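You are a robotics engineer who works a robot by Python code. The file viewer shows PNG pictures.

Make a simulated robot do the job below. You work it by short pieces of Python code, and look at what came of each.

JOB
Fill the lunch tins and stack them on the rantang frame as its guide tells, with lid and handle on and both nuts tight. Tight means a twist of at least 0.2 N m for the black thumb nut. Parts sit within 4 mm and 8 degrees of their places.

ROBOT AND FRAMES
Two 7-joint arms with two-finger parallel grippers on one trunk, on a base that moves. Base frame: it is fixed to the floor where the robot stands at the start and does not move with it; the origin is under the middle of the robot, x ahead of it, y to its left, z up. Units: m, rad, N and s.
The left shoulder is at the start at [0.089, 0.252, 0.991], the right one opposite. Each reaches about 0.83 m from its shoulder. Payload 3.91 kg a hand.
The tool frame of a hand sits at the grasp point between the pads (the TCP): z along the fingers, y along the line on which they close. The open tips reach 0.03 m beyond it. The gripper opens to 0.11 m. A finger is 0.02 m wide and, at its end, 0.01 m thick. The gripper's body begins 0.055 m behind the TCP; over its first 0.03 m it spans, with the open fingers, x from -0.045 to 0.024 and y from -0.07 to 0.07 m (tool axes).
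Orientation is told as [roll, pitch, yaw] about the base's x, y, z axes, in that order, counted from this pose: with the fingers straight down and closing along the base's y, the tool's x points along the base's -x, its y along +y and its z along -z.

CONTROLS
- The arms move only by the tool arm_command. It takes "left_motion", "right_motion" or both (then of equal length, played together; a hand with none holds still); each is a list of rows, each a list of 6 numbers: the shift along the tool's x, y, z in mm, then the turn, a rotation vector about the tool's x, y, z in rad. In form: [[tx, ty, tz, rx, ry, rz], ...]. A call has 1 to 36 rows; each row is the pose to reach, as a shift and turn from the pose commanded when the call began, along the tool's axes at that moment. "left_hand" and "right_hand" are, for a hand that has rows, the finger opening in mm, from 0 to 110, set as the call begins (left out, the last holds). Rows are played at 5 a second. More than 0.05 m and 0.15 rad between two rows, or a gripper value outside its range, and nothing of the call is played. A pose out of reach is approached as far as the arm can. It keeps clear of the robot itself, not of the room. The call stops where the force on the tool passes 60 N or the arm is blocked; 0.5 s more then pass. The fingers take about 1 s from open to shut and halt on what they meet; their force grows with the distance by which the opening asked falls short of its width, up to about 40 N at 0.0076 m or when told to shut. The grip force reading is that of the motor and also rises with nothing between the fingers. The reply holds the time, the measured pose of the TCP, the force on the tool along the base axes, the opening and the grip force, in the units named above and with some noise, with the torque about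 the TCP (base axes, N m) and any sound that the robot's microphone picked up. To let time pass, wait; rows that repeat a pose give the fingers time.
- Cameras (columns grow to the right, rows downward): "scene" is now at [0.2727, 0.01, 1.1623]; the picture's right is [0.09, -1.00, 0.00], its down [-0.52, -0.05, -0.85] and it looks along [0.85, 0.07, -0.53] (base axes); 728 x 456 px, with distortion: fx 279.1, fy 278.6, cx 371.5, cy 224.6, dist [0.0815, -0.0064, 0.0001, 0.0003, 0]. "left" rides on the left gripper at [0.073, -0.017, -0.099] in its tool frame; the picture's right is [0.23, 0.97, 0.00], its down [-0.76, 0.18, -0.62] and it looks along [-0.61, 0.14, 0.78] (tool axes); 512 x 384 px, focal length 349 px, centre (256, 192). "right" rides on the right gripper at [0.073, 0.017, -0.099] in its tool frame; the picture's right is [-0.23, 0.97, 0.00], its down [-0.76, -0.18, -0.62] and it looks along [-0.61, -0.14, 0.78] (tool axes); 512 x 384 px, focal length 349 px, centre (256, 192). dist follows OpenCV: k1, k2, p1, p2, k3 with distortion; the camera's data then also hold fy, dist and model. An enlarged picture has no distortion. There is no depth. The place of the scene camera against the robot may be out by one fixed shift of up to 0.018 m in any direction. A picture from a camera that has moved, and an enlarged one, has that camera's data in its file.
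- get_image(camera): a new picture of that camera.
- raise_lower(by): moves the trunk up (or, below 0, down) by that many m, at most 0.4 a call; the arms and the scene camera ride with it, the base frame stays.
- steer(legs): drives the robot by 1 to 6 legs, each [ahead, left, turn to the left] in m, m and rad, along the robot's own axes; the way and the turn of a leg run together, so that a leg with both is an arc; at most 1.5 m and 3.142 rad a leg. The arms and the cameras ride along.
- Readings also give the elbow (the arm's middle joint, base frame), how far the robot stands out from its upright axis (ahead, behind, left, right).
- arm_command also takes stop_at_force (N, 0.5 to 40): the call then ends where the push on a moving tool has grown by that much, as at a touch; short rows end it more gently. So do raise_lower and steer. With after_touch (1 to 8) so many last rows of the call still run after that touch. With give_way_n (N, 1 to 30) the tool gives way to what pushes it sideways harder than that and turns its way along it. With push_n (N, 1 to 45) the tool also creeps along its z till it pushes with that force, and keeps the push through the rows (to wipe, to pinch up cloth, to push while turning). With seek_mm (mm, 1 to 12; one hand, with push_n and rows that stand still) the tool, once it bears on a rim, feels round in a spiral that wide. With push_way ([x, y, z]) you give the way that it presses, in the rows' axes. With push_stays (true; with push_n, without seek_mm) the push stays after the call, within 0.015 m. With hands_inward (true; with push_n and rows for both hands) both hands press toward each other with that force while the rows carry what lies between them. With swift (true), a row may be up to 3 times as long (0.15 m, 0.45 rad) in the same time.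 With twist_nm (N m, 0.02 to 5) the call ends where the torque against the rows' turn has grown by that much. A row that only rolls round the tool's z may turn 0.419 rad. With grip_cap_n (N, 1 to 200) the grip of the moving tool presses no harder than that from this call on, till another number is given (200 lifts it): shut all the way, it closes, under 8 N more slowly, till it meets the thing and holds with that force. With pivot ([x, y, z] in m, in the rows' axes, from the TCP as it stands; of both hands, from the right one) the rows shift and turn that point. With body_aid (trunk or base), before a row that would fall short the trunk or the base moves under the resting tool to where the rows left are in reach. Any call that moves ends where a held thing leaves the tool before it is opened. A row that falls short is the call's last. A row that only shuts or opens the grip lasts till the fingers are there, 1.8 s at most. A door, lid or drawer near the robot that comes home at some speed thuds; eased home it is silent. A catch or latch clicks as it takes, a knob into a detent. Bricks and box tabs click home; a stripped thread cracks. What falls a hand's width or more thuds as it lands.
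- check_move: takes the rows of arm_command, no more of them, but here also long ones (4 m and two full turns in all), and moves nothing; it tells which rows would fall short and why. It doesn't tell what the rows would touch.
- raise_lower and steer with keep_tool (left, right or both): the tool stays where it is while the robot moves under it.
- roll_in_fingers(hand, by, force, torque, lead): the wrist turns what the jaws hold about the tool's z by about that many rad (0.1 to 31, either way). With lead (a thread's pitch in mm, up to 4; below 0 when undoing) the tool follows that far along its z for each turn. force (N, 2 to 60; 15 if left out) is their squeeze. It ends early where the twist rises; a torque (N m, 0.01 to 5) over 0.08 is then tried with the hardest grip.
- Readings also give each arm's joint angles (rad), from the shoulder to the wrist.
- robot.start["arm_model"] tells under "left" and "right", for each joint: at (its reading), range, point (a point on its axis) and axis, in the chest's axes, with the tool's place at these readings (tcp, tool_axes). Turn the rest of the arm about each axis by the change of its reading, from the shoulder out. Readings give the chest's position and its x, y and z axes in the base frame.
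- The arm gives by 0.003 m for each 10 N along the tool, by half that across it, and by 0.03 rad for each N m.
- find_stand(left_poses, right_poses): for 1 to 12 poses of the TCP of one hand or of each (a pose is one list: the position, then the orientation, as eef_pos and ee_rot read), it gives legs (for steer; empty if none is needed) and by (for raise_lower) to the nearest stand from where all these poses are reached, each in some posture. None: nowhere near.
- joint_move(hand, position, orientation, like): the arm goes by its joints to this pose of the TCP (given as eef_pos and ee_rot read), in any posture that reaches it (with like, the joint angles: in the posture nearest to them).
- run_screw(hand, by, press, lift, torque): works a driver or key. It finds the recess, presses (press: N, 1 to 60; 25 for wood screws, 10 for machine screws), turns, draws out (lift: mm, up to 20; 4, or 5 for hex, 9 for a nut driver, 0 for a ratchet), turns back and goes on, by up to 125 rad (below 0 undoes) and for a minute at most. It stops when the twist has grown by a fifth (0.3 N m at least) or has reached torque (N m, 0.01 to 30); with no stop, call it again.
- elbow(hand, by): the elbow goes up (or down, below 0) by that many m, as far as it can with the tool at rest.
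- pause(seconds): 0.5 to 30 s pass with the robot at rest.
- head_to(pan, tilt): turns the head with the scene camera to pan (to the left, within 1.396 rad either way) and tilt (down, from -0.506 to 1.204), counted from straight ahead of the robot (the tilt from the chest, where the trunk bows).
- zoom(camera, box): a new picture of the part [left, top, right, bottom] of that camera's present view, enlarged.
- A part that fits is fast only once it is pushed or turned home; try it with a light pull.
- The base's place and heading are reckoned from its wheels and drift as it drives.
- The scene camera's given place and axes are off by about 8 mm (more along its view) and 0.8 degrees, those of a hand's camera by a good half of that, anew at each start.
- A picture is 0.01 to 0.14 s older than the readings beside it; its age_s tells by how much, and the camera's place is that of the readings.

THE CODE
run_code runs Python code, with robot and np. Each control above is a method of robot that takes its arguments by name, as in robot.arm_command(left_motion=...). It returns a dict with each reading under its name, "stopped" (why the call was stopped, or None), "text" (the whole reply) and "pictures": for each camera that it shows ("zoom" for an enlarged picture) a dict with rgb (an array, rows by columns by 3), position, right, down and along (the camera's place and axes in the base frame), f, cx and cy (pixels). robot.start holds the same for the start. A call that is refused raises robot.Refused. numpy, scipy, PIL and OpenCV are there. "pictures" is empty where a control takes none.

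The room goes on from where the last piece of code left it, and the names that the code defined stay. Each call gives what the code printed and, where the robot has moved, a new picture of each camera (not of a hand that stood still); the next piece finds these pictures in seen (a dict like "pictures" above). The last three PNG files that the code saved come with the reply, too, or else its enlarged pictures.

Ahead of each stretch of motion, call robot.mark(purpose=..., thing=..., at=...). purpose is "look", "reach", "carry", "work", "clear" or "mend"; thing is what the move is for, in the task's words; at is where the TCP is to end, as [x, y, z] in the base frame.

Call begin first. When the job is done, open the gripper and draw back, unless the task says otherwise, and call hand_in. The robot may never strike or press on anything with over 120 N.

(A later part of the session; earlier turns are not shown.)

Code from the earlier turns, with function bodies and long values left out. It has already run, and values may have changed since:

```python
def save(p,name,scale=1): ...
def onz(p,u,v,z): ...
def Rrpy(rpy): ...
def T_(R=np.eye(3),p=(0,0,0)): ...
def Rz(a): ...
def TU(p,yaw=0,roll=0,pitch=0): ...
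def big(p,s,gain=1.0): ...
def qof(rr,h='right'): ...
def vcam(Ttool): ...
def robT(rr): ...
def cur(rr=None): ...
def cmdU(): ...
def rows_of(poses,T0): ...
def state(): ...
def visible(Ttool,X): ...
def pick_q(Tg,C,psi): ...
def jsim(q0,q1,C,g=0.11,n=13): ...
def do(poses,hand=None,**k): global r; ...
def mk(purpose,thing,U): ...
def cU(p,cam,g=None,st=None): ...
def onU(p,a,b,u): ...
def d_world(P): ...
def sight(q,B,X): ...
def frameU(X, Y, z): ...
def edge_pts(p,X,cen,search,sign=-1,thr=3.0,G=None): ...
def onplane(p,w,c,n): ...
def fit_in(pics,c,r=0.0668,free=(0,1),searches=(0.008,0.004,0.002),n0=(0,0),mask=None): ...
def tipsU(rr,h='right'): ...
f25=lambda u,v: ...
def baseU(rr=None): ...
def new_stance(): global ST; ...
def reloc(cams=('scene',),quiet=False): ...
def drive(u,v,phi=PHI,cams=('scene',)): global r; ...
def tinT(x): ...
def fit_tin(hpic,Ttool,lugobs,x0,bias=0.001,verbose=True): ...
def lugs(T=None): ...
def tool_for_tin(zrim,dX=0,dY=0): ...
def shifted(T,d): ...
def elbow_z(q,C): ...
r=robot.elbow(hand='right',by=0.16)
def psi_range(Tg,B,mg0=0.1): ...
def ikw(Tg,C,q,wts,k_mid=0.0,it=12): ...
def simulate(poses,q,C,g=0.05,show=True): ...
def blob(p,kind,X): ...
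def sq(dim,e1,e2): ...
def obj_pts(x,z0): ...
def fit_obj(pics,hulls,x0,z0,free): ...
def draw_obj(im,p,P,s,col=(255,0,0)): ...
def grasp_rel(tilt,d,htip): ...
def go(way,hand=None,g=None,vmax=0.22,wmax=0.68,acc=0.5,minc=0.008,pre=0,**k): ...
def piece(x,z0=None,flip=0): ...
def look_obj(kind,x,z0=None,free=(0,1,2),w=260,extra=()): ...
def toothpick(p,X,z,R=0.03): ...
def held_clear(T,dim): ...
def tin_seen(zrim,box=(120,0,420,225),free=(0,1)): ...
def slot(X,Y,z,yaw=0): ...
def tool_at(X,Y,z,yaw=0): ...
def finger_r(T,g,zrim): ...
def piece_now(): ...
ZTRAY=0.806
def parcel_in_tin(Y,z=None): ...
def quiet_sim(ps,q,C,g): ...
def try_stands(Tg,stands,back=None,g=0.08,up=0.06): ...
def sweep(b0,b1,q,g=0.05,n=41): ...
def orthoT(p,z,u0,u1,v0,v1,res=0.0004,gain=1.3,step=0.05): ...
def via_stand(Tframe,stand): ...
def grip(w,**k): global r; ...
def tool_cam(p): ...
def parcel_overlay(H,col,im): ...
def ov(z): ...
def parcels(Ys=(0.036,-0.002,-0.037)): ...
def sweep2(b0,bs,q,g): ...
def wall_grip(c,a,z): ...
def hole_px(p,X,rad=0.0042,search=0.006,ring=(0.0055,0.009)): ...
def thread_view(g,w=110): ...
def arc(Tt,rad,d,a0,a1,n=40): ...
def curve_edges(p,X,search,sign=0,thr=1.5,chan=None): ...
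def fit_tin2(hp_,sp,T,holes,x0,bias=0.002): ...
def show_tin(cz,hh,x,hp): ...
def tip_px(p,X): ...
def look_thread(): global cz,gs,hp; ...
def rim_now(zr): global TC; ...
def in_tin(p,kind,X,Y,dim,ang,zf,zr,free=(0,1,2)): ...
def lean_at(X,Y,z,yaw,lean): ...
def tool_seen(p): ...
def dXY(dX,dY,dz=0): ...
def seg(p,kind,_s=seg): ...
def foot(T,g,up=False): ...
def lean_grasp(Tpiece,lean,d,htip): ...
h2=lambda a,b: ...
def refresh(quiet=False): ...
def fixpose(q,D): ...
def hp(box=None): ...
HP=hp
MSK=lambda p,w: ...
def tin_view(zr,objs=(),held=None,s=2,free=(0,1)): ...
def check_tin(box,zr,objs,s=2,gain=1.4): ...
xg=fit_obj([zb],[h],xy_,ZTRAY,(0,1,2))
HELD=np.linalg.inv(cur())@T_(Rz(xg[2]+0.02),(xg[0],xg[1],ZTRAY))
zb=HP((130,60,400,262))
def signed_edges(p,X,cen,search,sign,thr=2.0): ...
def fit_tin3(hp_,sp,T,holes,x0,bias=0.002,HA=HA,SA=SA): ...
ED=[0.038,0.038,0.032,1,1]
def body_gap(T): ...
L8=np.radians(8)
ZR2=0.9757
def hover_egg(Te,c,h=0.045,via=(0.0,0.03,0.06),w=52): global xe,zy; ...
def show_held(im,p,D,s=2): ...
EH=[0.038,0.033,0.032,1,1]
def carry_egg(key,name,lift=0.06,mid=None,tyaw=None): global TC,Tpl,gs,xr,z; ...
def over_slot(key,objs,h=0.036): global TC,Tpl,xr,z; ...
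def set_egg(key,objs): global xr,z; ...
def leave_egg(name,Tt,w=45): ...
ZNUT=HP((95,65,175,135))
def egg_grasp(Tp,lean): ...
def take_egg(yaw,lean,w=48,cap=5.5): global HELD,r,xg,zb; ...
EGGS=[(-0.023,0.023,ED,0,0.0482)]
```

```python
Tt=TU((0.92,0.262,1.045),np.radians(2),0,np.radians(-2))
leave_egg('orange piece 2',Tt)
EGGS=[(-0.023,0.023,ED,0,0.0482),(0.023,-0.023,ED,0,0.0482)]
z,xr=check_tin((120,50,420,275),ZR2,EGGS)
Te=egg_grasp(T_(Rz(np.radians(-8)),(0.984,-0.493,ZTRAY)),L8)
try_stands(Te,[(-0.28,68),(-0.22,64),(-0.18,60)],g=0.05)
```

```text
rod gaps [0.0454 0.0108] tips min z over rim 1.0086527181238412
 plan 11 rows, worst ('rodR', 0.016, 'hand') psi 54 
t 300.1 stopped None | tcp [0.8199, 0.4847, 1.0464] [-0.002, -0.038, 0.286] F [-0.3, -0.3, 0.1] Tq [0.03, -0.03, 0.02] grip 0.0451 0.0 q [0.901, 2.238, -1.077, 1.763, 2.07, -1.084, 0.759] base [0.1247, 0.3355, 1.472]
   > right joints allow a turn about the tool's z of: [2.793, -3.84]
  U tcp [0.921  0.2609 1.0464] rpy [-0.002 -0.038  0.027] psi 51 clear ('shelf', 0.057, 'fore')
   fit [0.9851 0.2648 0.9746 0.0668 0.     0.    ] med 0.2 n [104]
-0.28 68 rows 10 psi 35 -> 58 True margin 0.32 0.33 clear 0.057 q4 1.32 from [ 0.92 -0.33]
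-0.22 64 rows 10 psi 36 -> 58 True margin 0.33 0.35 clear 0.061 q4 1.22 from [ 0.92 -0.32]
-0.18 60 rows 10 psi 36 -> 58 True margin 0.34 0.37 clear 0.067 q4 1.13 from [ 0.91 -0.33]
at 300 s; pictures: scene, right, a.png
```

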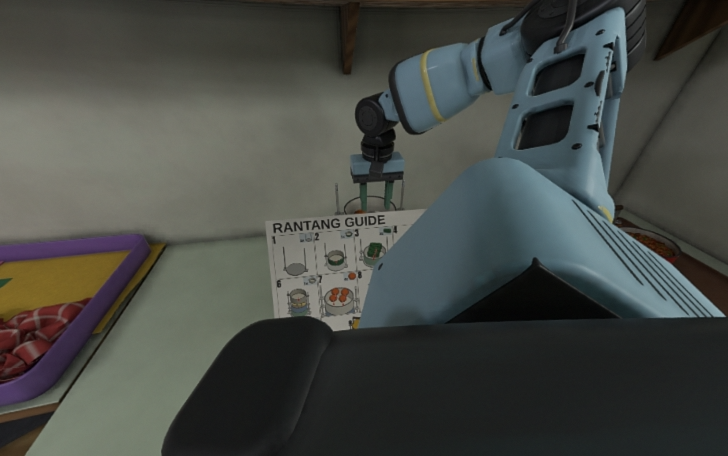

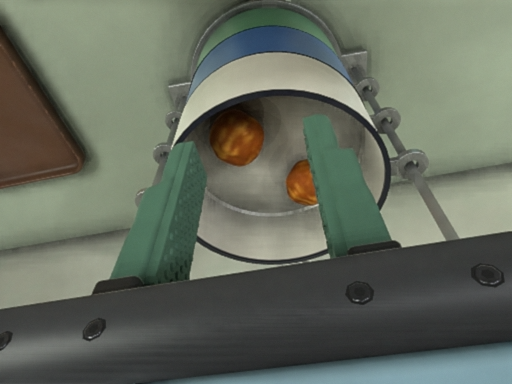

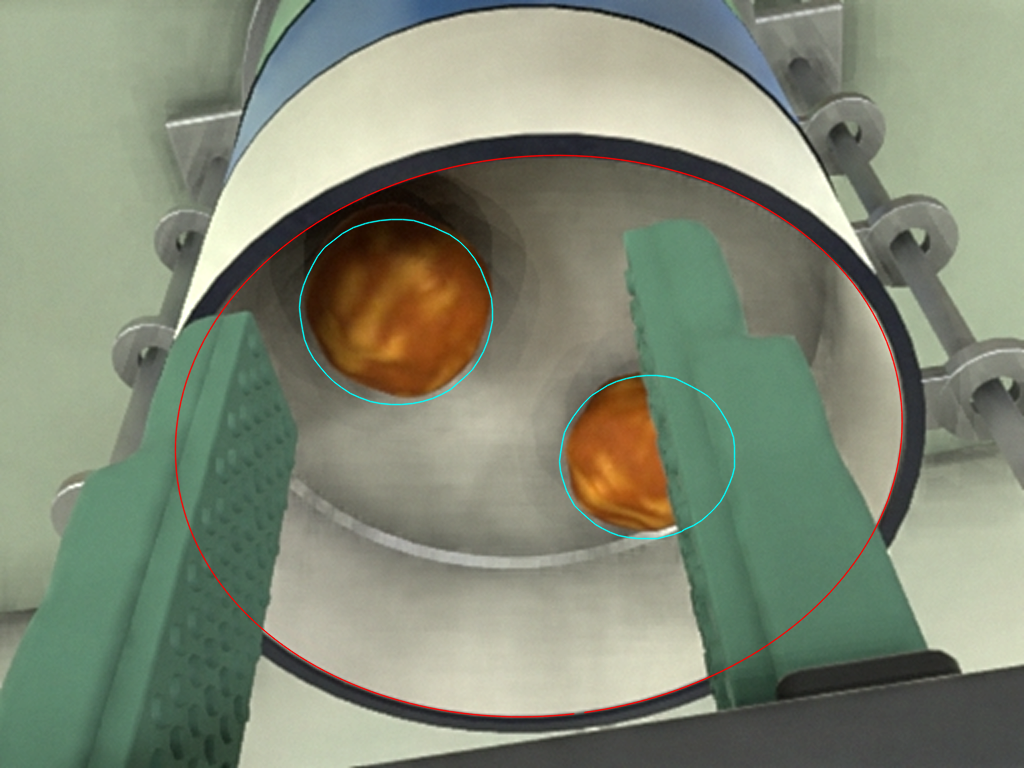

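```python
st=(0.21,-0.24,np.radians(64)); c,mu=sweep(baseU(),st,qof(r),0.045)
mk('reach','orange piece 3',Te)
if c>0.015 and mu<0.232:
    gs=drive(*st)
    PT6=HP()
    hover_egg(Te,(0.984,-0.493),h=0.058,via=(-0.012,0.03,0.055),w=48)
    PE3=HP()
```

```text
sweep worst ('rodR', 0.043, 'hand') [0.926 0.15  1.048] max base u 0.217 tool end [ 0.915 -0.347  1.048]
leg [-0.4919 -0.2106 -0.0957]
t 303.8 stopped None | tcp [0.9657, -0.0997, 1.046] [-0.001, -0.038, 0.193] F [0.6, 0.4, 0.0] Tq [0.0, -0.05, -0.04] grip 0.0451 0.0 q [0.901, 2.236, -1.077, 1.763, 2.07, -1.084, 0.757] base [0.258, -0.1784, 1.382]
scene S131 card matches 54
rms 0.47 n 54 bad []
('st', 27) [ 7.2 -1.2 44.7] +- [0.7 0.7 1.1]
  base [ 0.2111 -0.2411  1.1267]
  U tcp [ 0.9157 -0.3437  1.046 ] rpy [-0.001 -0.038 -0.062] psi 51 clear ('shelf', 0.061, 'fore')
 plan 8 rows, worst ('shelf', 0.064, 'fore') psi 41 
t 305.8 stopped None | tcp [1.059, -0.2283, 0.8996] [0.0, -0.141, 0.118] F [0.3, 0.4, -0.1] Tq [0.0, 0.03, 0.03] grip 0.0485 0.0 q [1.138, 2.021, -1.696, 1.382, 2.115, -0.73, 0.414] base [0.258, -0.1785, 1.382]
   > right joints allow a turn about the tool's z of: [2.967, -3.491]
  U tcp [ 0.9735 -0.4917  0.8996] rpy [ 0.    -0.141 -0.137] psi 39 clear ('wall', 0.139, 'elbow')
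   obj [ 0.9837 -0.4964  0.1761  0.0381  0.0372  0.032   1.      1.    ] med 0.49 max 2.9
at 306 s; pictures: scene, right, left, a.png
```

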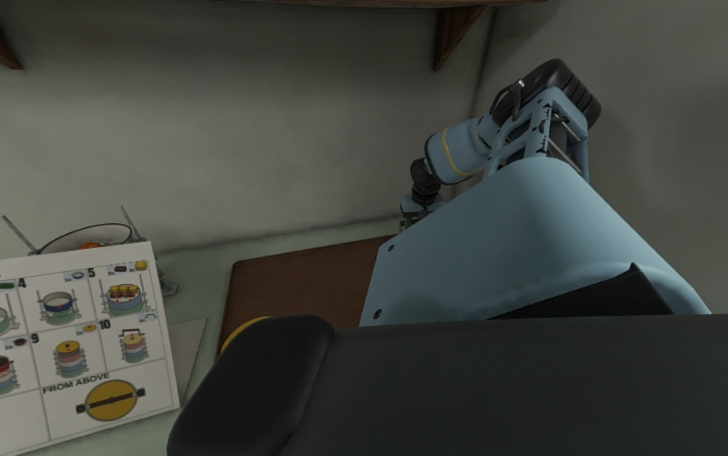

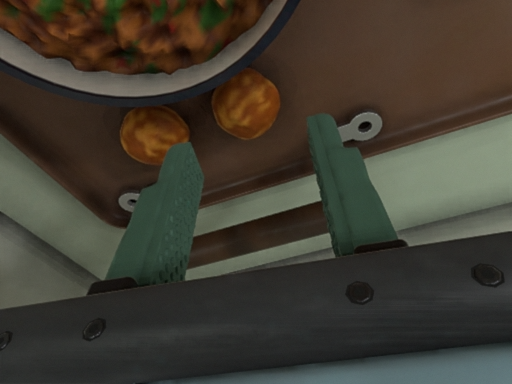

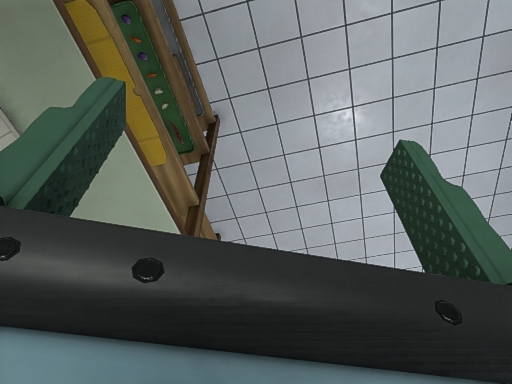

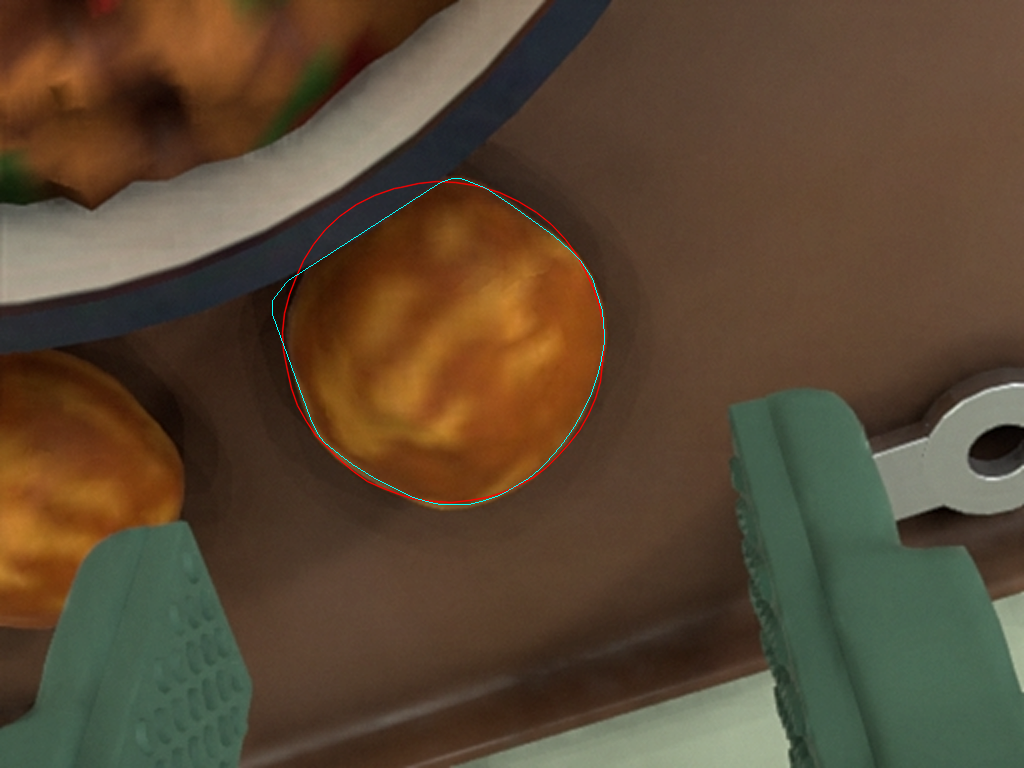

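```python
e4=onz(PE3,155,134,0.822); print('e4',e4)
xe[1]+=0.0005
Tg=egg_grasp(T_(Rz(np.radians(-8)),(xe[0],xe[1],ZTRAY)),L8)
def seg_d(f,c): return min(np.min(np.linalg.norm(np.linspace(f[i],f[i+1],20)[:,:2]-c[:2],axis=1)) for i in range(4))
print('finger to e4 centre',[round(seg_d(f,e4),4) for f in foot(Tg,0.046)])
xr_,rg,_=fit_in([PE3],[0.877,-0.506,0.863],free=(0,1),mask=lambda p,w:w[:,1]<120)
P=np.array([[x,s*(0.023+y),z_] for s in(-1,1) for x in(-.01,.01) for y in(0,0.018) for z_ in np.linspace(-0.04,0.03,15)])@Tg[:3,:3].T+Tg[:3,3]
print('finger to red wall',(np.linalg.norm(P[P[:,2]<0.866,:2]-xr_[:2],axis=1).min()-0.07).round(4))
mk('reach','orange piece 3',Tg)
_=go([shifted(Tg,-0.03*Tg[:3,2]),Tg],vmax=0.1,g=0.046,hand=45)
zb=HP((130,60,400,262)); im=big(zb,2,1.3); draw_obj(im,zb,obj_pts(xe,ZTRAY),2); save(im,'a.png')
```

```text
e4 [ 0.9824 -0.5521  0.822 ]
finger to e4 centre [np.float64(0.021), np.float64(0.0788)]
   fit [ 0.8771 -0.5033  0.863   0.0668  0.      0.    ] med 0.07 n [50]
finger to red wall 0.0184
 plan 4 rows, worst ('wall', 0.132, 'hand') psi 34 
t 307.3 stopped None | tcp [1.0673, -0.2302, 0.8404] [0.0, -0.141, 0.118] F [0.6, -0.6, -0.4] Tq [0.0, 0.01, -0.02] grip 0.0459 0.1 q [1.208, 1.881, -1.869, 1.248, 2.208, -0.639, 0.333] base [0.258, -0.1785, 1.382]
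   > right joints allow a turn about the tool's z of: [2.967, -3.491]
  U tcp [ 0.9811 -0.4956  0.8404] rpy [ 0.    -0.141 -0.137] psi 34 clear ('wall', 0.131, 'hand')
at 307 s; pictures: scene, right, a.png
```

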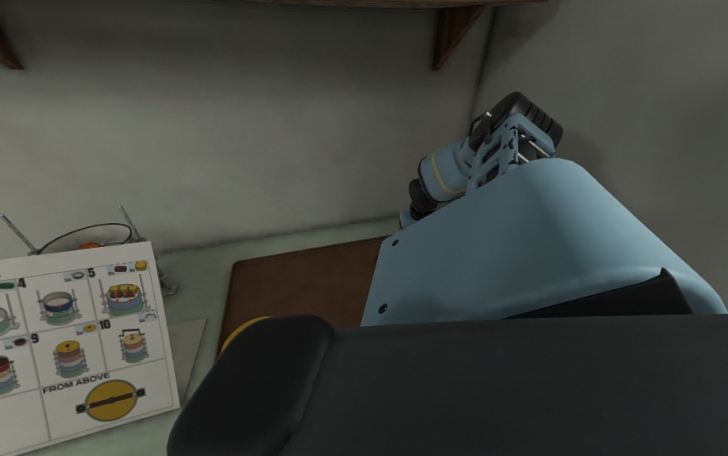

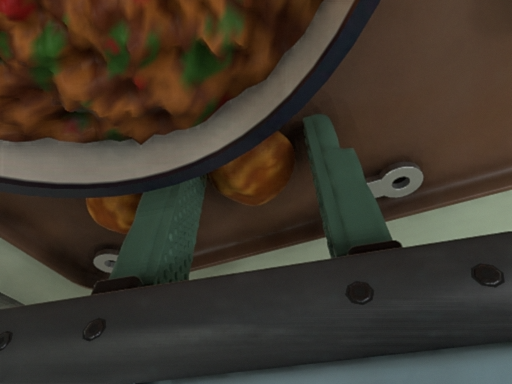

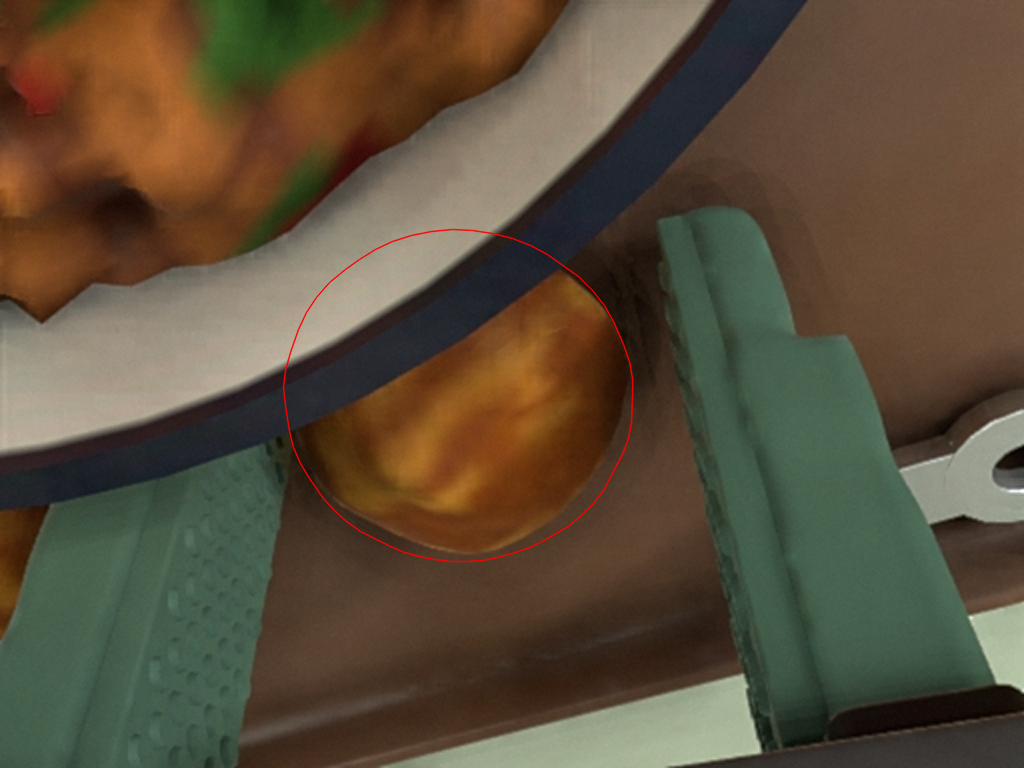

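```python
PRED=HP()
HELD=np.linalg.inv(cur())@T_(Rz(np.radians(-8)),(xe[0],xe[1],ZTRAY+0.001)); HELD[1,3]=0; HELD[0,3]+=0.0005; print(HELD@[0,0,0.016,1])
grip(0,grip_cap_n=5.5)
if r['right_finger_force']<4: grip(0)
if r['right_grip_width']>0.025:
    carry_egg('BR','orange piece 3',lift=0.075)
    over_slot('BR',EGGS)
```

```text
[0.0003 0.     0.0176 1.    ]
t 308.5 stopped None | tcp [1.0674, -0.2302, 0.8403] [0.0, -0.141, 0.118] F [-0.7, -0.6, 0.9] Tq [-0.01, 0.01, -0.01] grip 0.034 3.3 q [1.21, 1.881, -1.871, 1.248, 2.208, -0.639, 0.333] base [0.258, -0.1785, 1.382]
   > right joints allow a turn about the tool's z of: [2.967, -3.491]
t 309.0 stopped None | tcp [1.0673, -0.2301, 0.8403] [0.0, -0.141, 0.118] F [-0.2, -0.4, 0.4] Tq [0.0, -0.04, 0.03] grip 0.0314 6.4 q [1.21, 1.881, -1.871, 1.248, 2.208, -0.639, 0.333] base [0.258, -0.1785, 1.382]
   > right joints allow a turn about the tool's z of: [2.967, -3.491]
 plan 10 rows, worst ('shelf', 0.061, 'fore') psi 43 
t 311.3 stopped None | tcp [0.9696, -0.1068, 1.0408] [-0.002, -0.137, -0.671] F [-0.9, -0.8, 0.1] Tq [0.02, 0.02, -0.01] grip 0.0311 4.9 q [0.668, 2.3, -1.03, 1.798, 2.093, -0.955, 1.649] base [0.258, -0.1785, 1.382]
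   > right joints allow a turn about the tool's z of: [1.92, -4.712]
  U tcp [ 0.9177 -0.3515  1.0408] rpy [-0.002 -0.137 -0.926] psi 39 clear ('shelf', 0.057, 'fore')
 sweep worst ('rodR', 0.027, 'hand') [0.925 0.159 1.04 ] max base u 0.216 tool end [0.921 0.266 1.04 ]
leg [0.5024 0.2148 0.0951]
t 314.9 stopped None | tcp [0.8214, 0.4929, 1.0378] [-0.001, -0.138, -0.578] F [0.6, -0.4, -0.9] Tq [0.0, -0.03, 0.01] grip 0.0311 4.2 q [0.67, 2.299, -1.028, 1.794, 2.093, -0.956, 1.646] base [0.1179, 0.3537, 1.471]
scene S132 card matches 45
rms 0.39 n 45 bad []
('st', 28) [ 8.2  0.7 48.3] +- [1.1 1.1 1.5]
  base [0.2103 0.3114 1.2193]
  U tcp [0.9263 0.2711 1.0378] rpy [-0.001 -0.138 -0.83 ] psi 39 clear ('guide', 0.047, 'hand')
   fit [0.9858 0.2659 0.9742 0.0668 0.     0.    ] med 0.12 n [96]
  held: X -2.1 Y -58.2 z 1.0043
  rod gaps [0.0265 0.0124] [np.float64(0.0217), np.float64(0.0124)]
 plan 5 rows, worst ('rodR', 0.018, 'hand') psi 45 
t 316.2 stopped None | tcp [0.9064, 0.4858, 0.9975] [-0.001, -0.136, -0.578] F [0.1, 0.0, -0.1] Tq [-0.01, -0.03, 0.0] grip 0.0311 4.5 q [0.653, 2.063, -1.049, 1.414, 2.091, -1.018, 1.449] base [0.1179, 0.3538, 1.471]
   > right joints allow a turn about the tool's z of: [1.92, -4.538]
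  U tcp [1.0069 0.243  0.9975] rpy [-0.001 -0.136 -0.83 ] psi 42 clear ('rodR', 0.017, 'hand')
   fit [0.985  0.2654 0.9753 0.0668 0.     0.    ] med 0.03 n [62]
  held: X 23.3 Y 23.9 z 0.9640
at 316 s; pictures: scene, right, left, a.png
```

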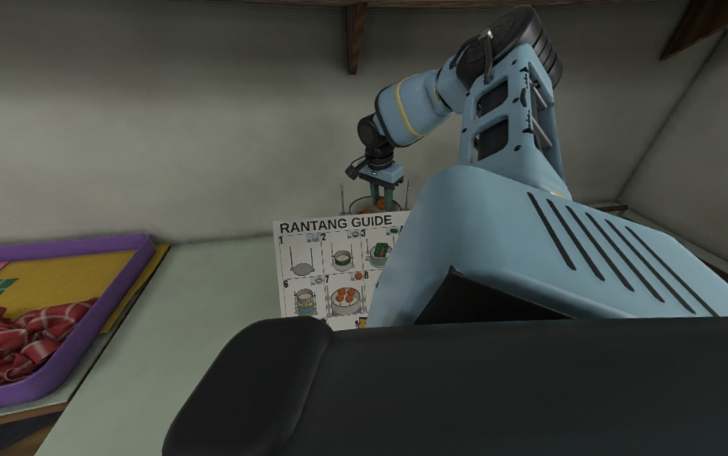

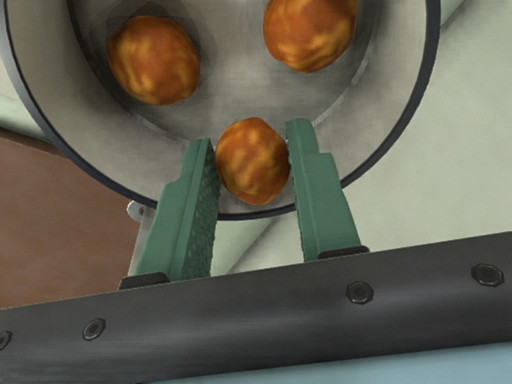

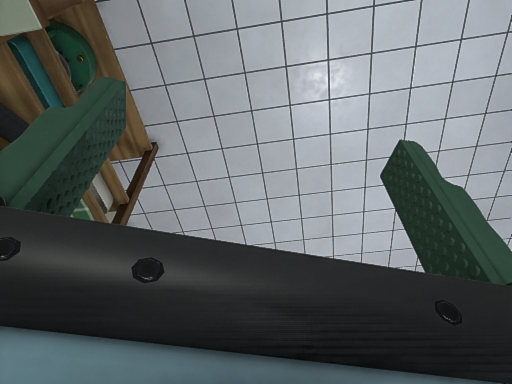

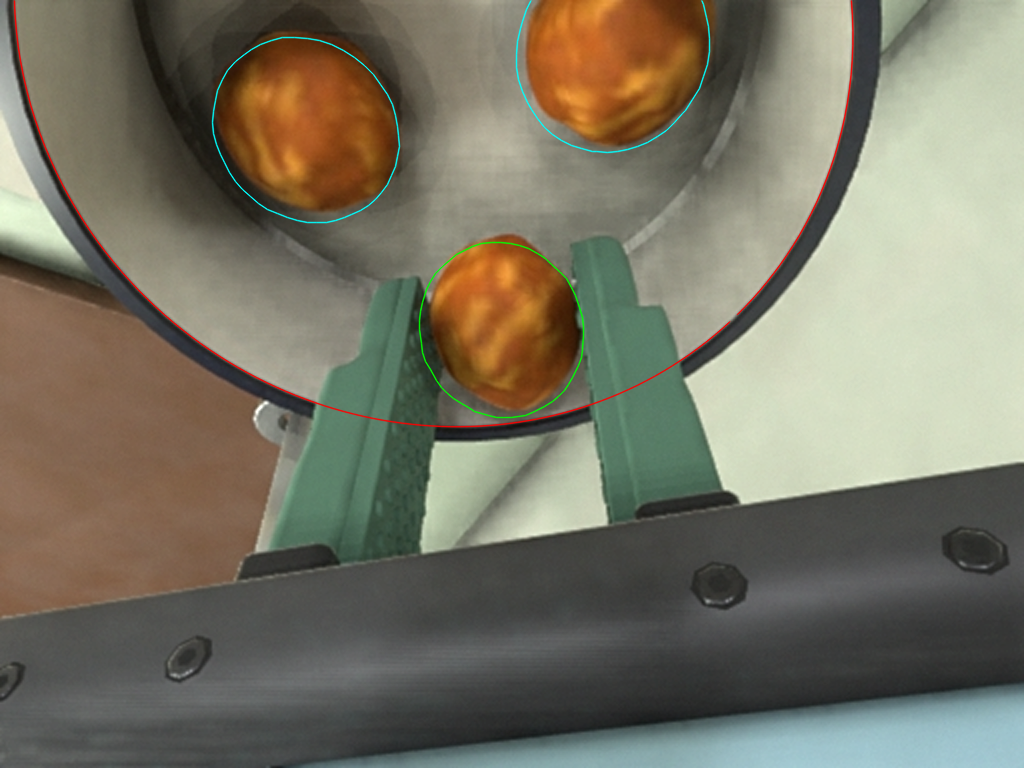

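```python
HELD[2,3]+=0.002
set_egg('BR',EGGS)
```

```text
shift -0.5 -1.1 down 34.8
t 318.7 stopped stopped in row 9 (right hand): the force on the tool changed by as much as was asked; the commanded pose now lies on the row's line, as far along as the tool got | tcp [0.9049, 0.4875, 0.9629] [-0.001, -0.138, -0.578] F [-0.2, -0.3, -0.1] Tq [0.02, 0.01, -0.01] grip 0.0311 4.2 q [0.639, 2.009, -1.077, 1.414, 2.061, -0.953, 1.475] base [0.1179, 0.3538, 1.471]
   > right joints allow a turn about the tool's z of: [1.92, -4.538]
   > stopped in row 9 (right hand): the force on the tool changed by as much as was asked; the commanded pose now lies on the row's line, as far along as the tool got
  U tcp [1.0059 0.2451 0.9629] rpy [-0.001 -0.138 -0.83 ] psi 41 clear ('rodL', 0.015, 'hand')
   fit [0.9853 0.2665 0.975  0.0668 0.     0.    ] med 0.04 n [59]
  held: X 22.6 Y 22.7 z 0.9274
at 319 s; pictures: scene, right, a.png
```

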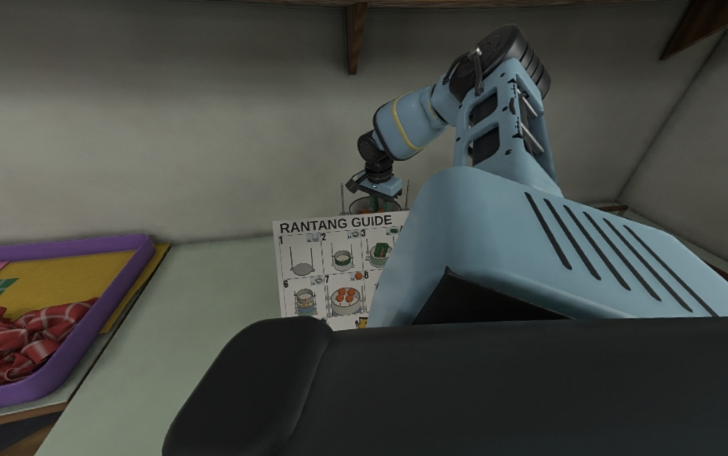

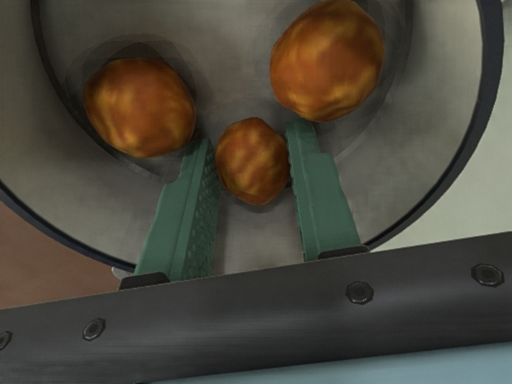

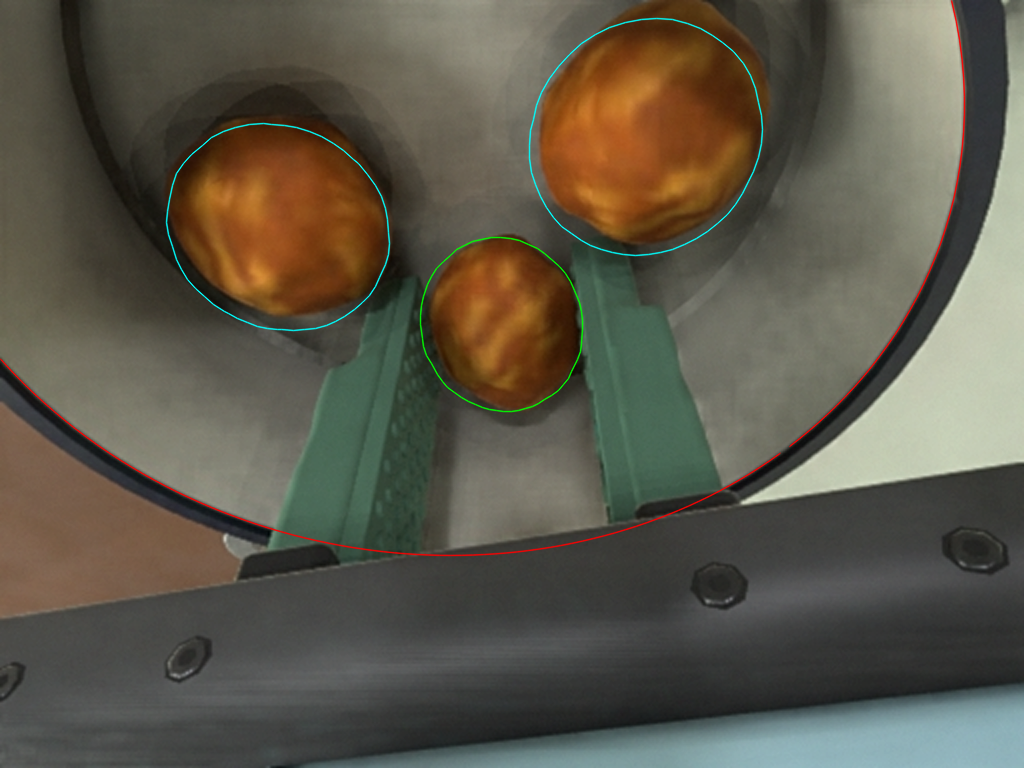

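```python
Tt=TU((0.92,0.262,1.045),np.radians(-18),0,np.radians(0))
leave_egg('orange piece 3',Tt,w=44)
EGGS=[(-0.023,0.023,ED,0,0.0482),(0.023,-0.023,ED,0,0.0482),(0.023,0.023,ED,0,0.0482)]
z,xr=check_tin((170,50,470,275),ZR2,EGGS)
Te=egg_grasp(T_(Rz(np.radians(-15)),(0.983,-0.552,ZTRAY)),-L8)
try_stands(Te,[(-0.3,68),(-0.28,64),(-0.25,60)],g=0.05)
```

```text
rod gaps [0.021  0.0139] tips min z over rim 1.0136772479049967
 plan 9 rows, worst ('rodL', 0.014, 'hand') psi 52 
t 321.1 stopped None | tcp [0.817, 0.4803, 1.0444] [-0.001, -0.003, -0.063] F [0.2, 0.3, -0.3] Tq [0.02, 0.02, 0.02] grip 0.0444 0.1 q [0.897, 2.26, -1.119, 1.752, 2.128, -1.087, 1.033] base [0.1179, 0.3538, 1.471]
   > right joints allow a turn about the tool's z of: [2.443, -4.189]
  U tcp [0.9189 0.26   1.0444] rpy [-0.001 -0.003 -0.315] psi 49 clear ('shelf', 0.055, 'fore')
   fit [0.9846 0.2665 0.9752 0.0668 0.     0.    ] med 0.18 n [149]
-0.3 68 rows 10 psi 30 -> 61 True margin 0.31 0.36 clear 0.056 q4 0.84 from [ 0.92 -0.37]
-0.28 64 rows 10 psi 29 -> 62 True margin 0.31 0.36 clear 0.061 q4 0.79 from [ 0.91 -0.4 ]
-0.25 60 rows 9 psi 29 -> 61 True margin 0.31 0.36 clear 0.067 q4 0.69 from [ 0.9  -0.42]
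at 321 s; pictures: scene, right, a.png
```

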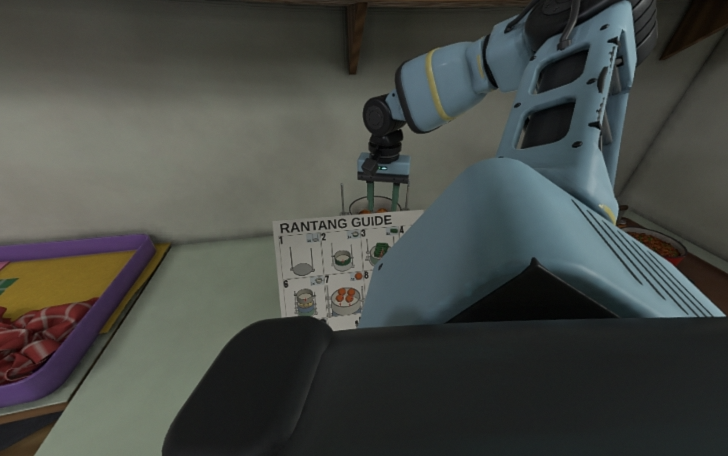

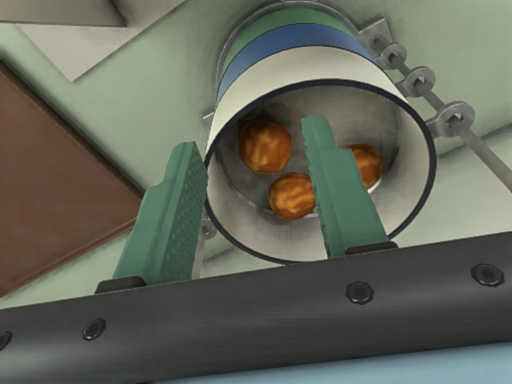

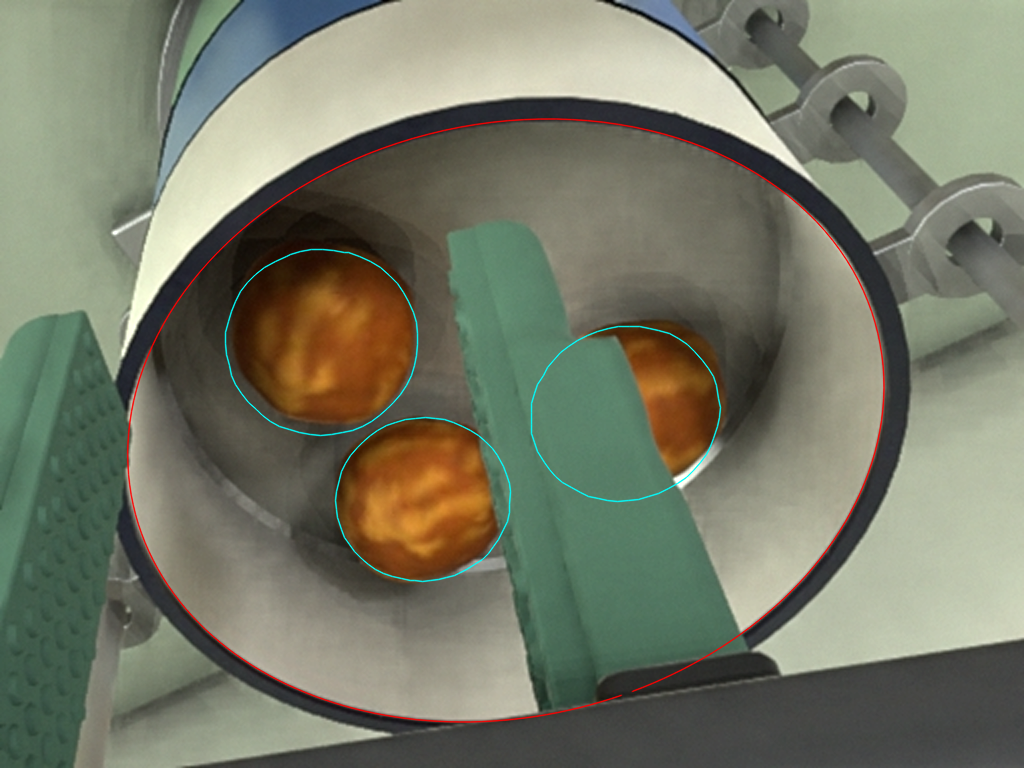

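```python
st=(0.212,-0.298,np.radians(67)); c,mu=sweep(baseU(),st,qof(r),0.045)
mk('reach','orange piece 4',Te)
if c>0.015 and mu<0.232:
    gs=drive(*st)
    PT7=HP()
    hover_egg(Te,(0.983,-0.552),h=0.056,via=(-0.016,0.03,0.055),w=48)
    PE4=HP()
```

```text
sweep worst ('rodR', 0.04, 'hand') [0.92  0.148 1.046] max base u 0.215 tool end [ 0.916 -0.384  1.046]
leg [-0.5663 -0.2256 -0.05  ]
t 324.9 stopped None | tcp [0.972, -0.1452, 1.0434] [0.0, -0.003, -0.124] F [0.5, 0.3, 0.4] Tq [0.01, 0.02, 0.01] grip 0.0444 0.0 q [0.897, 2.258, -1.119, 1.751, 2.128, -1.087, 1.035] base [0.2647, -0.2279, 1.413]
scene S133 card matches 47
rms 0.47 n 47 bad []
('st', 29) [ 9.9 -5.9 54.6] +- [0.7 0.7 1.1]
  base [ 0.2091 -0.2939  1.1676]
  U tcp [ 0.9153 -0.3856  1.0434] rpy [ 0.    -0.003 -0.369] psi 49 clear ('shelf', 0.058, 'fore')
 plan 8 rows, worst ('shelf', 0.06, 'fore') psi 38 
t 327.0 stopped None | tcp [1.0886, -0.2902, 0.9003] [0.002, 0.137, -0.019] F [0.7, 0.0, 0.4] Tq [-0.02, -0.02, 0.03] grip 0.0482 0.0 q [1.227, 1.836, -1.827, 0.887, 2.435, -1.169, 0.197] base [0.2647, -0.2281, 1.413]
   > right joints allow a turn about the tool's z of: [2.967, -3.316]
  U tcp [ 0.9932 -0.5545  0.9003] rpy [ 0.002  0.137 -0.264] psi 36 clear ('wall', 0.076, 'wrist')
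   obj [ 0.9857 -0.5533 -0.6003  0.0369  0.0387  0.032   1.      1.    ] med 0.2 max 0.9
at 327 s; pictures: scene, right, left, a.png
```

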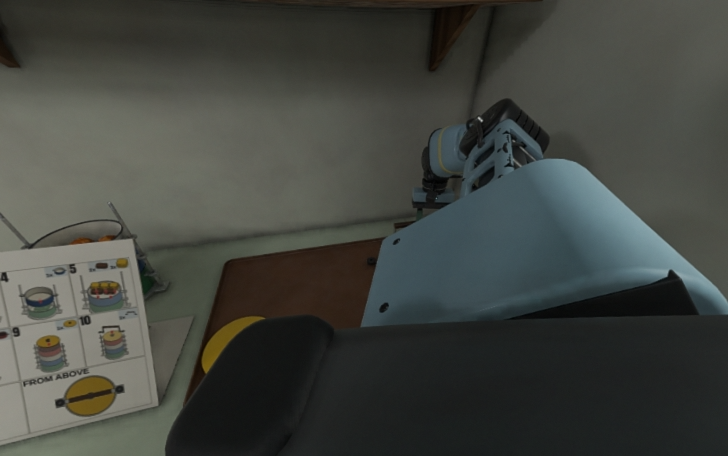

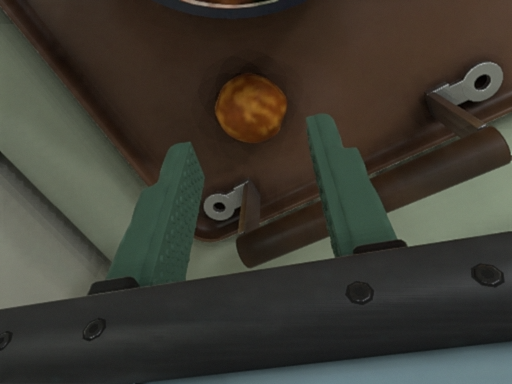

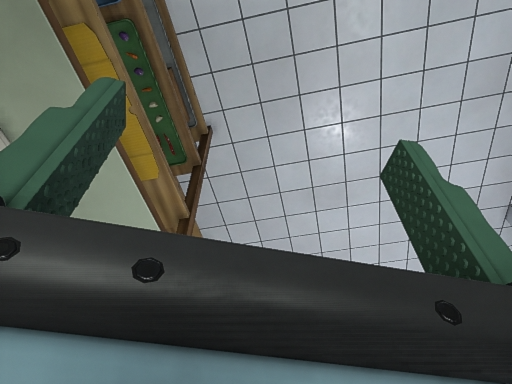

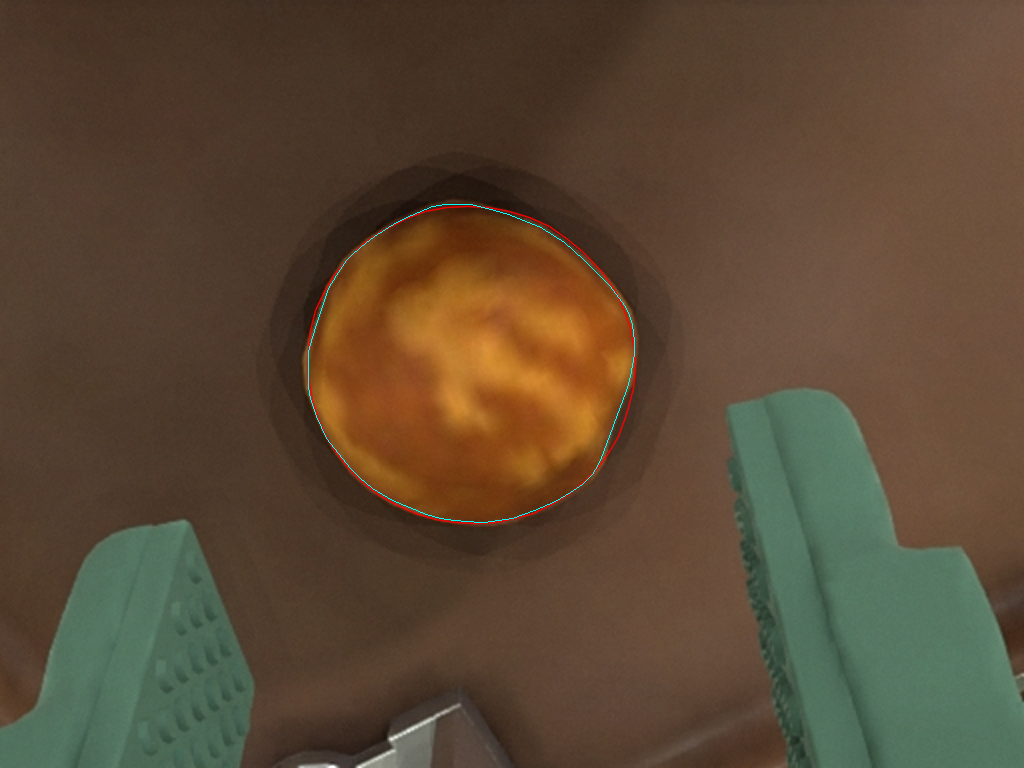

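```python
ZH1=HP((392,50,512,180)); ZH2=HP((185,165,325,275)); ZH3=HP((190,40,512,281))
take_egg(np.radians(-15),-L8,w=47)
```

```text
plan 4 rows, worst ('wall', 0.076, 'wrist') psi 27 
t 328.4 stopped None | tcp [1.084, -0.2929, 0.8396] [0.001, 0.143, -0.009] F [-0.4, -0.3, 0.5] Tq [-0.03, -0.01, 0.05] grip 0.0482 0.0 q [1.276, 1.703, -2.108, 0.789, 2.672, -1.07, 0.075] base [0.2647, -0.2281, 1.413]
   > right joints allow a turn about the tool's z of: [2.967, -3.142]
  U tcp [ 0.988  -0.556   0.8396] rpy [ 0.001  0.143 -0.254] psi 23 clear ('wall', 0.08, 'wrist')
   obj [ 0.984  -0.5528 -0.6003  0.0369  0.0387  0.032   1.      1.    ] med 0.65 max 1.8
centre in tool [0.0022 0.0021 0.0181 1.    ]
t 329.8 stopped None | tcp [1.084, -0.2925, 0.8397] [-0.008, 0.142, -0.011] F [-0.7, 0.2, -0.1] Tq [-0.03, 0.02, 0.03] grip 0.0335 2.6 q [1.272, 1.702, -2.1, 0.792, 2.656, -1.07, 0.087] base [0.2647, -0.2281, 1.413]
   > right joints allow a turn about the tool's z of: [2.967, -3.142]
t 331.0 stopped None | tcp [1.0839, -0.2925, 0.8396] [-0.008, 0.142, -0.011] F [-0.3, -0.2, 0.4] Tq [-0.03, -0.03, 0.02] grip 0.0297 13.1 q [1.272, 1.702, -2.1, 0.792, 2.656, -1.07, 0.087] base [0.2647, -0.2281, 1.413]
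   > right joints allow a turn about the tool's z of: [2.967, -3.142]
at 331 s; pictures: scene, right, a.png, b.png
```

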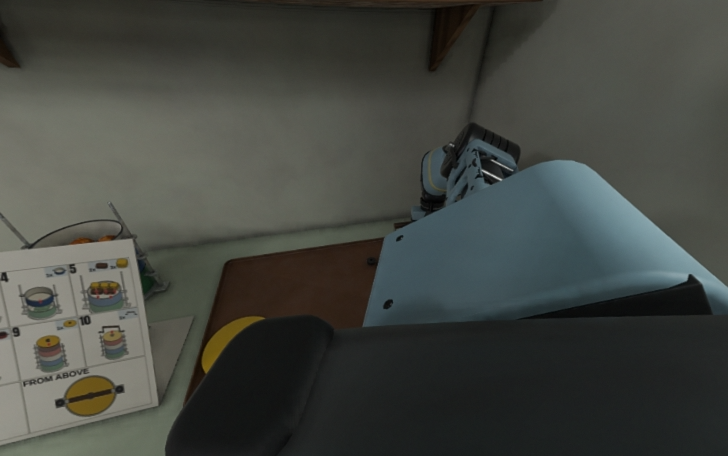

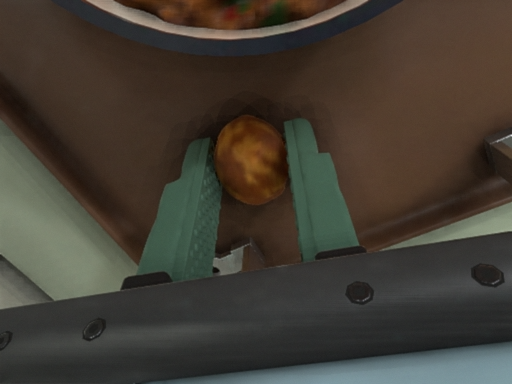

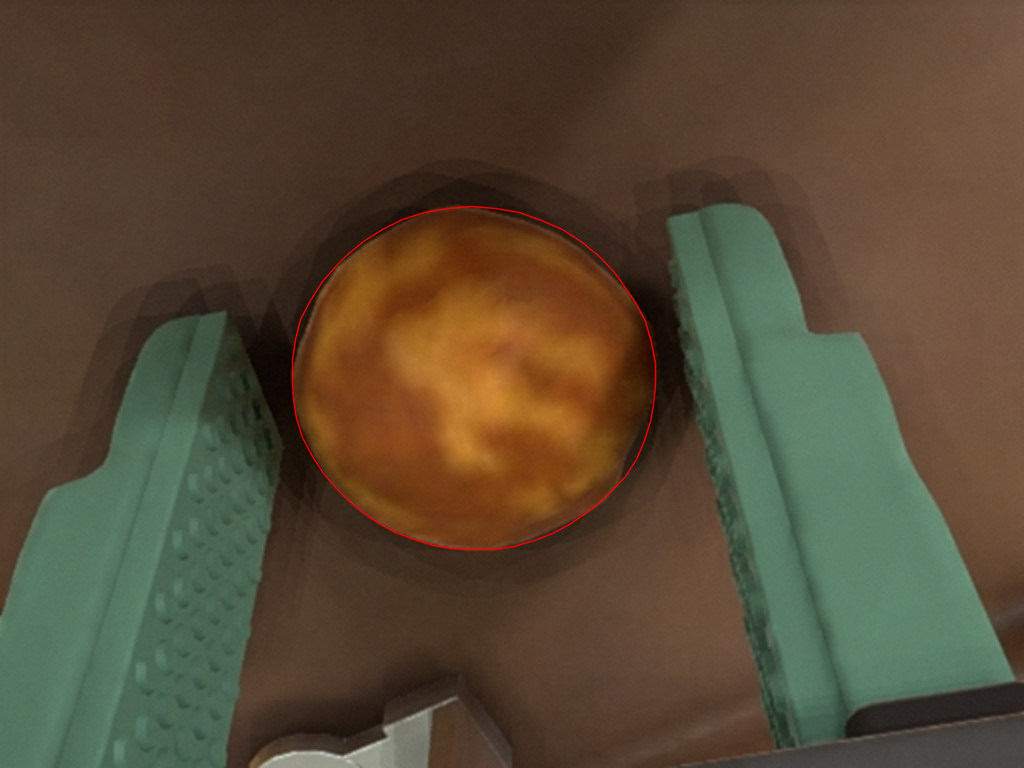

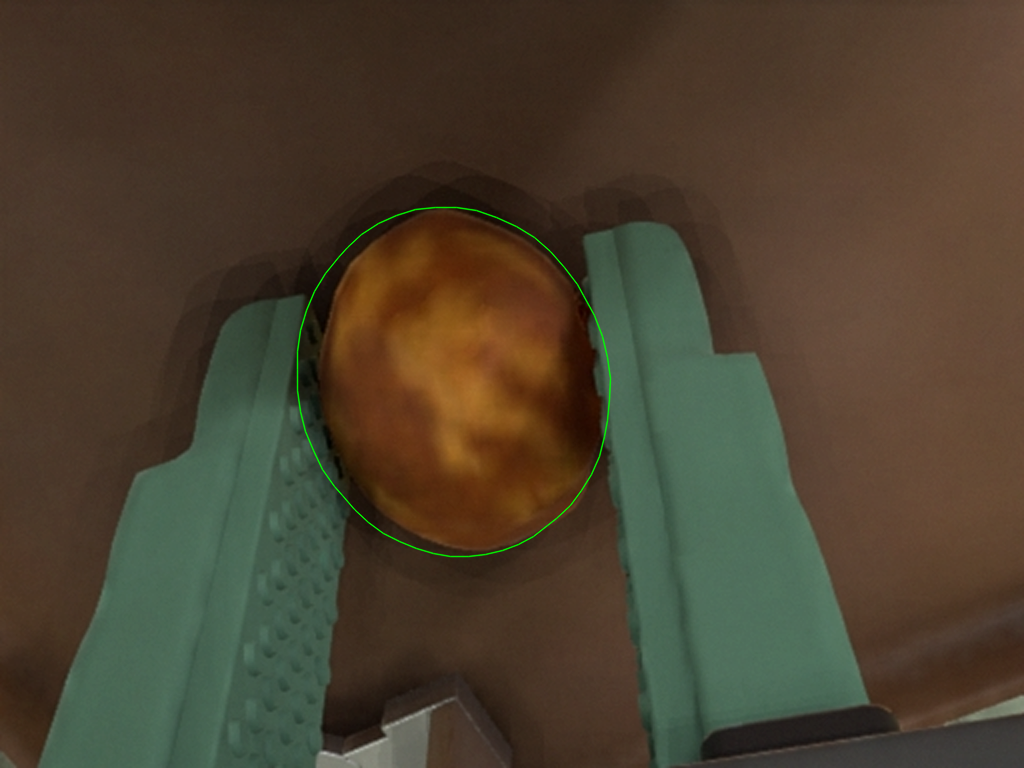

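```python
T0=cur()
carry_egg('FL','orange piece 4',lift=0.08)
over_slot('FL',EGGS)
```

```text
plan 10 rows, worst ('shelf', 0.067, 'fore') psi 56 
t 333.5 stopped None | tcp [0.9776, -0.139, 1.0388] [0.0, 0.146, -0.632] F [-0.2, 0.4, -0.5] Tq [0.02, -0.01, 0.03] grip 0.0297 4.9 q [0.867, 2.213, -1.14, 1.632, 2.325, -1.112, 1.379] base [0.2647, -0.2281, 1.413]
   > right joints allow a turn about the tool's z of: [1.92, -4.538]
  U tcp [ 0.9222 -0.3809  1.0388] rpy [ 0.     0.146 -0.877] psi 47 clear ('shelf', 0.056, 'fore')
 sweep worst ('rodR', 0.027, 'hand') [0.924 0.167 1.04 ] max base u 0.212 tool end [0.922 0.263 1.04 ]
leg [0.5565 0.222  0.0542]
t 337.5 stopped None | tcp [0.8304, 0.4821, 1.0384] [0.005, 0.147, -0.577] F [-0.2, 0.2, 0.1] Tq [-0.01, 0.03, 0.02] grip 0.0297 5.1 q [0.873, 2.215, -1.145, 1.634, 2.327, -1.108, 1.374] base [0.126, 0.3548, 1.47]
scene S134 card matches 46
rms 0.49 n 46 bad []
('st', 30) [ 4.7 -5.5 56.1] +- [1.1 1.1 1.5]
  base [0.2108 0.3073 1.2261]
  U tcp [0.9251 0.2607 1.0384] rpy [ 0.005  0.147 -0.821] psi 48 clear ('shelf', 0.056, 'fore')
   fit [0.9855 0.2654 0.975  0.0668 0.     0.    ] med 0.1 n [83]
  held: X 2.7 Y -63.5 z 1.0048
  rod gaps [0.0132 0.0481] [np.float64(0.0132), np.float64(0.0448)]
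 plan 4 rows, worst ('rodL', 0.018, 'hand') psi 52 
t 338.7 stopped None | tcp [0.8636, 0.5167, 0.9969] [-0.002, 0.145, -0.579] F [-0.3, 0.2, -0.4] Tq [0.03, 0.01, -0.02] grip 0.0297 4.7 q [0.787, 2.023, -1.063, 1.435, 2.276, -1.126, 1.375] base [0.126, 0.3549, 1.47]
   > right joints allow a turn about the tool's z of: [1.92, -4.538]
  U tcp [0.9657 0.2863 0.9969] rpy [-0.002  0.145 -0.823] psi 50 clear ('rodL', 0.018, 'hand')
   fit [0.9848 0.2655 0.975  0.0668 0.     0.    ] med 0.1 n [76]
  held: X -23.7 Y -23.0 z 0.9633
at 339 s; pictures: scene, right, left, a.png
```

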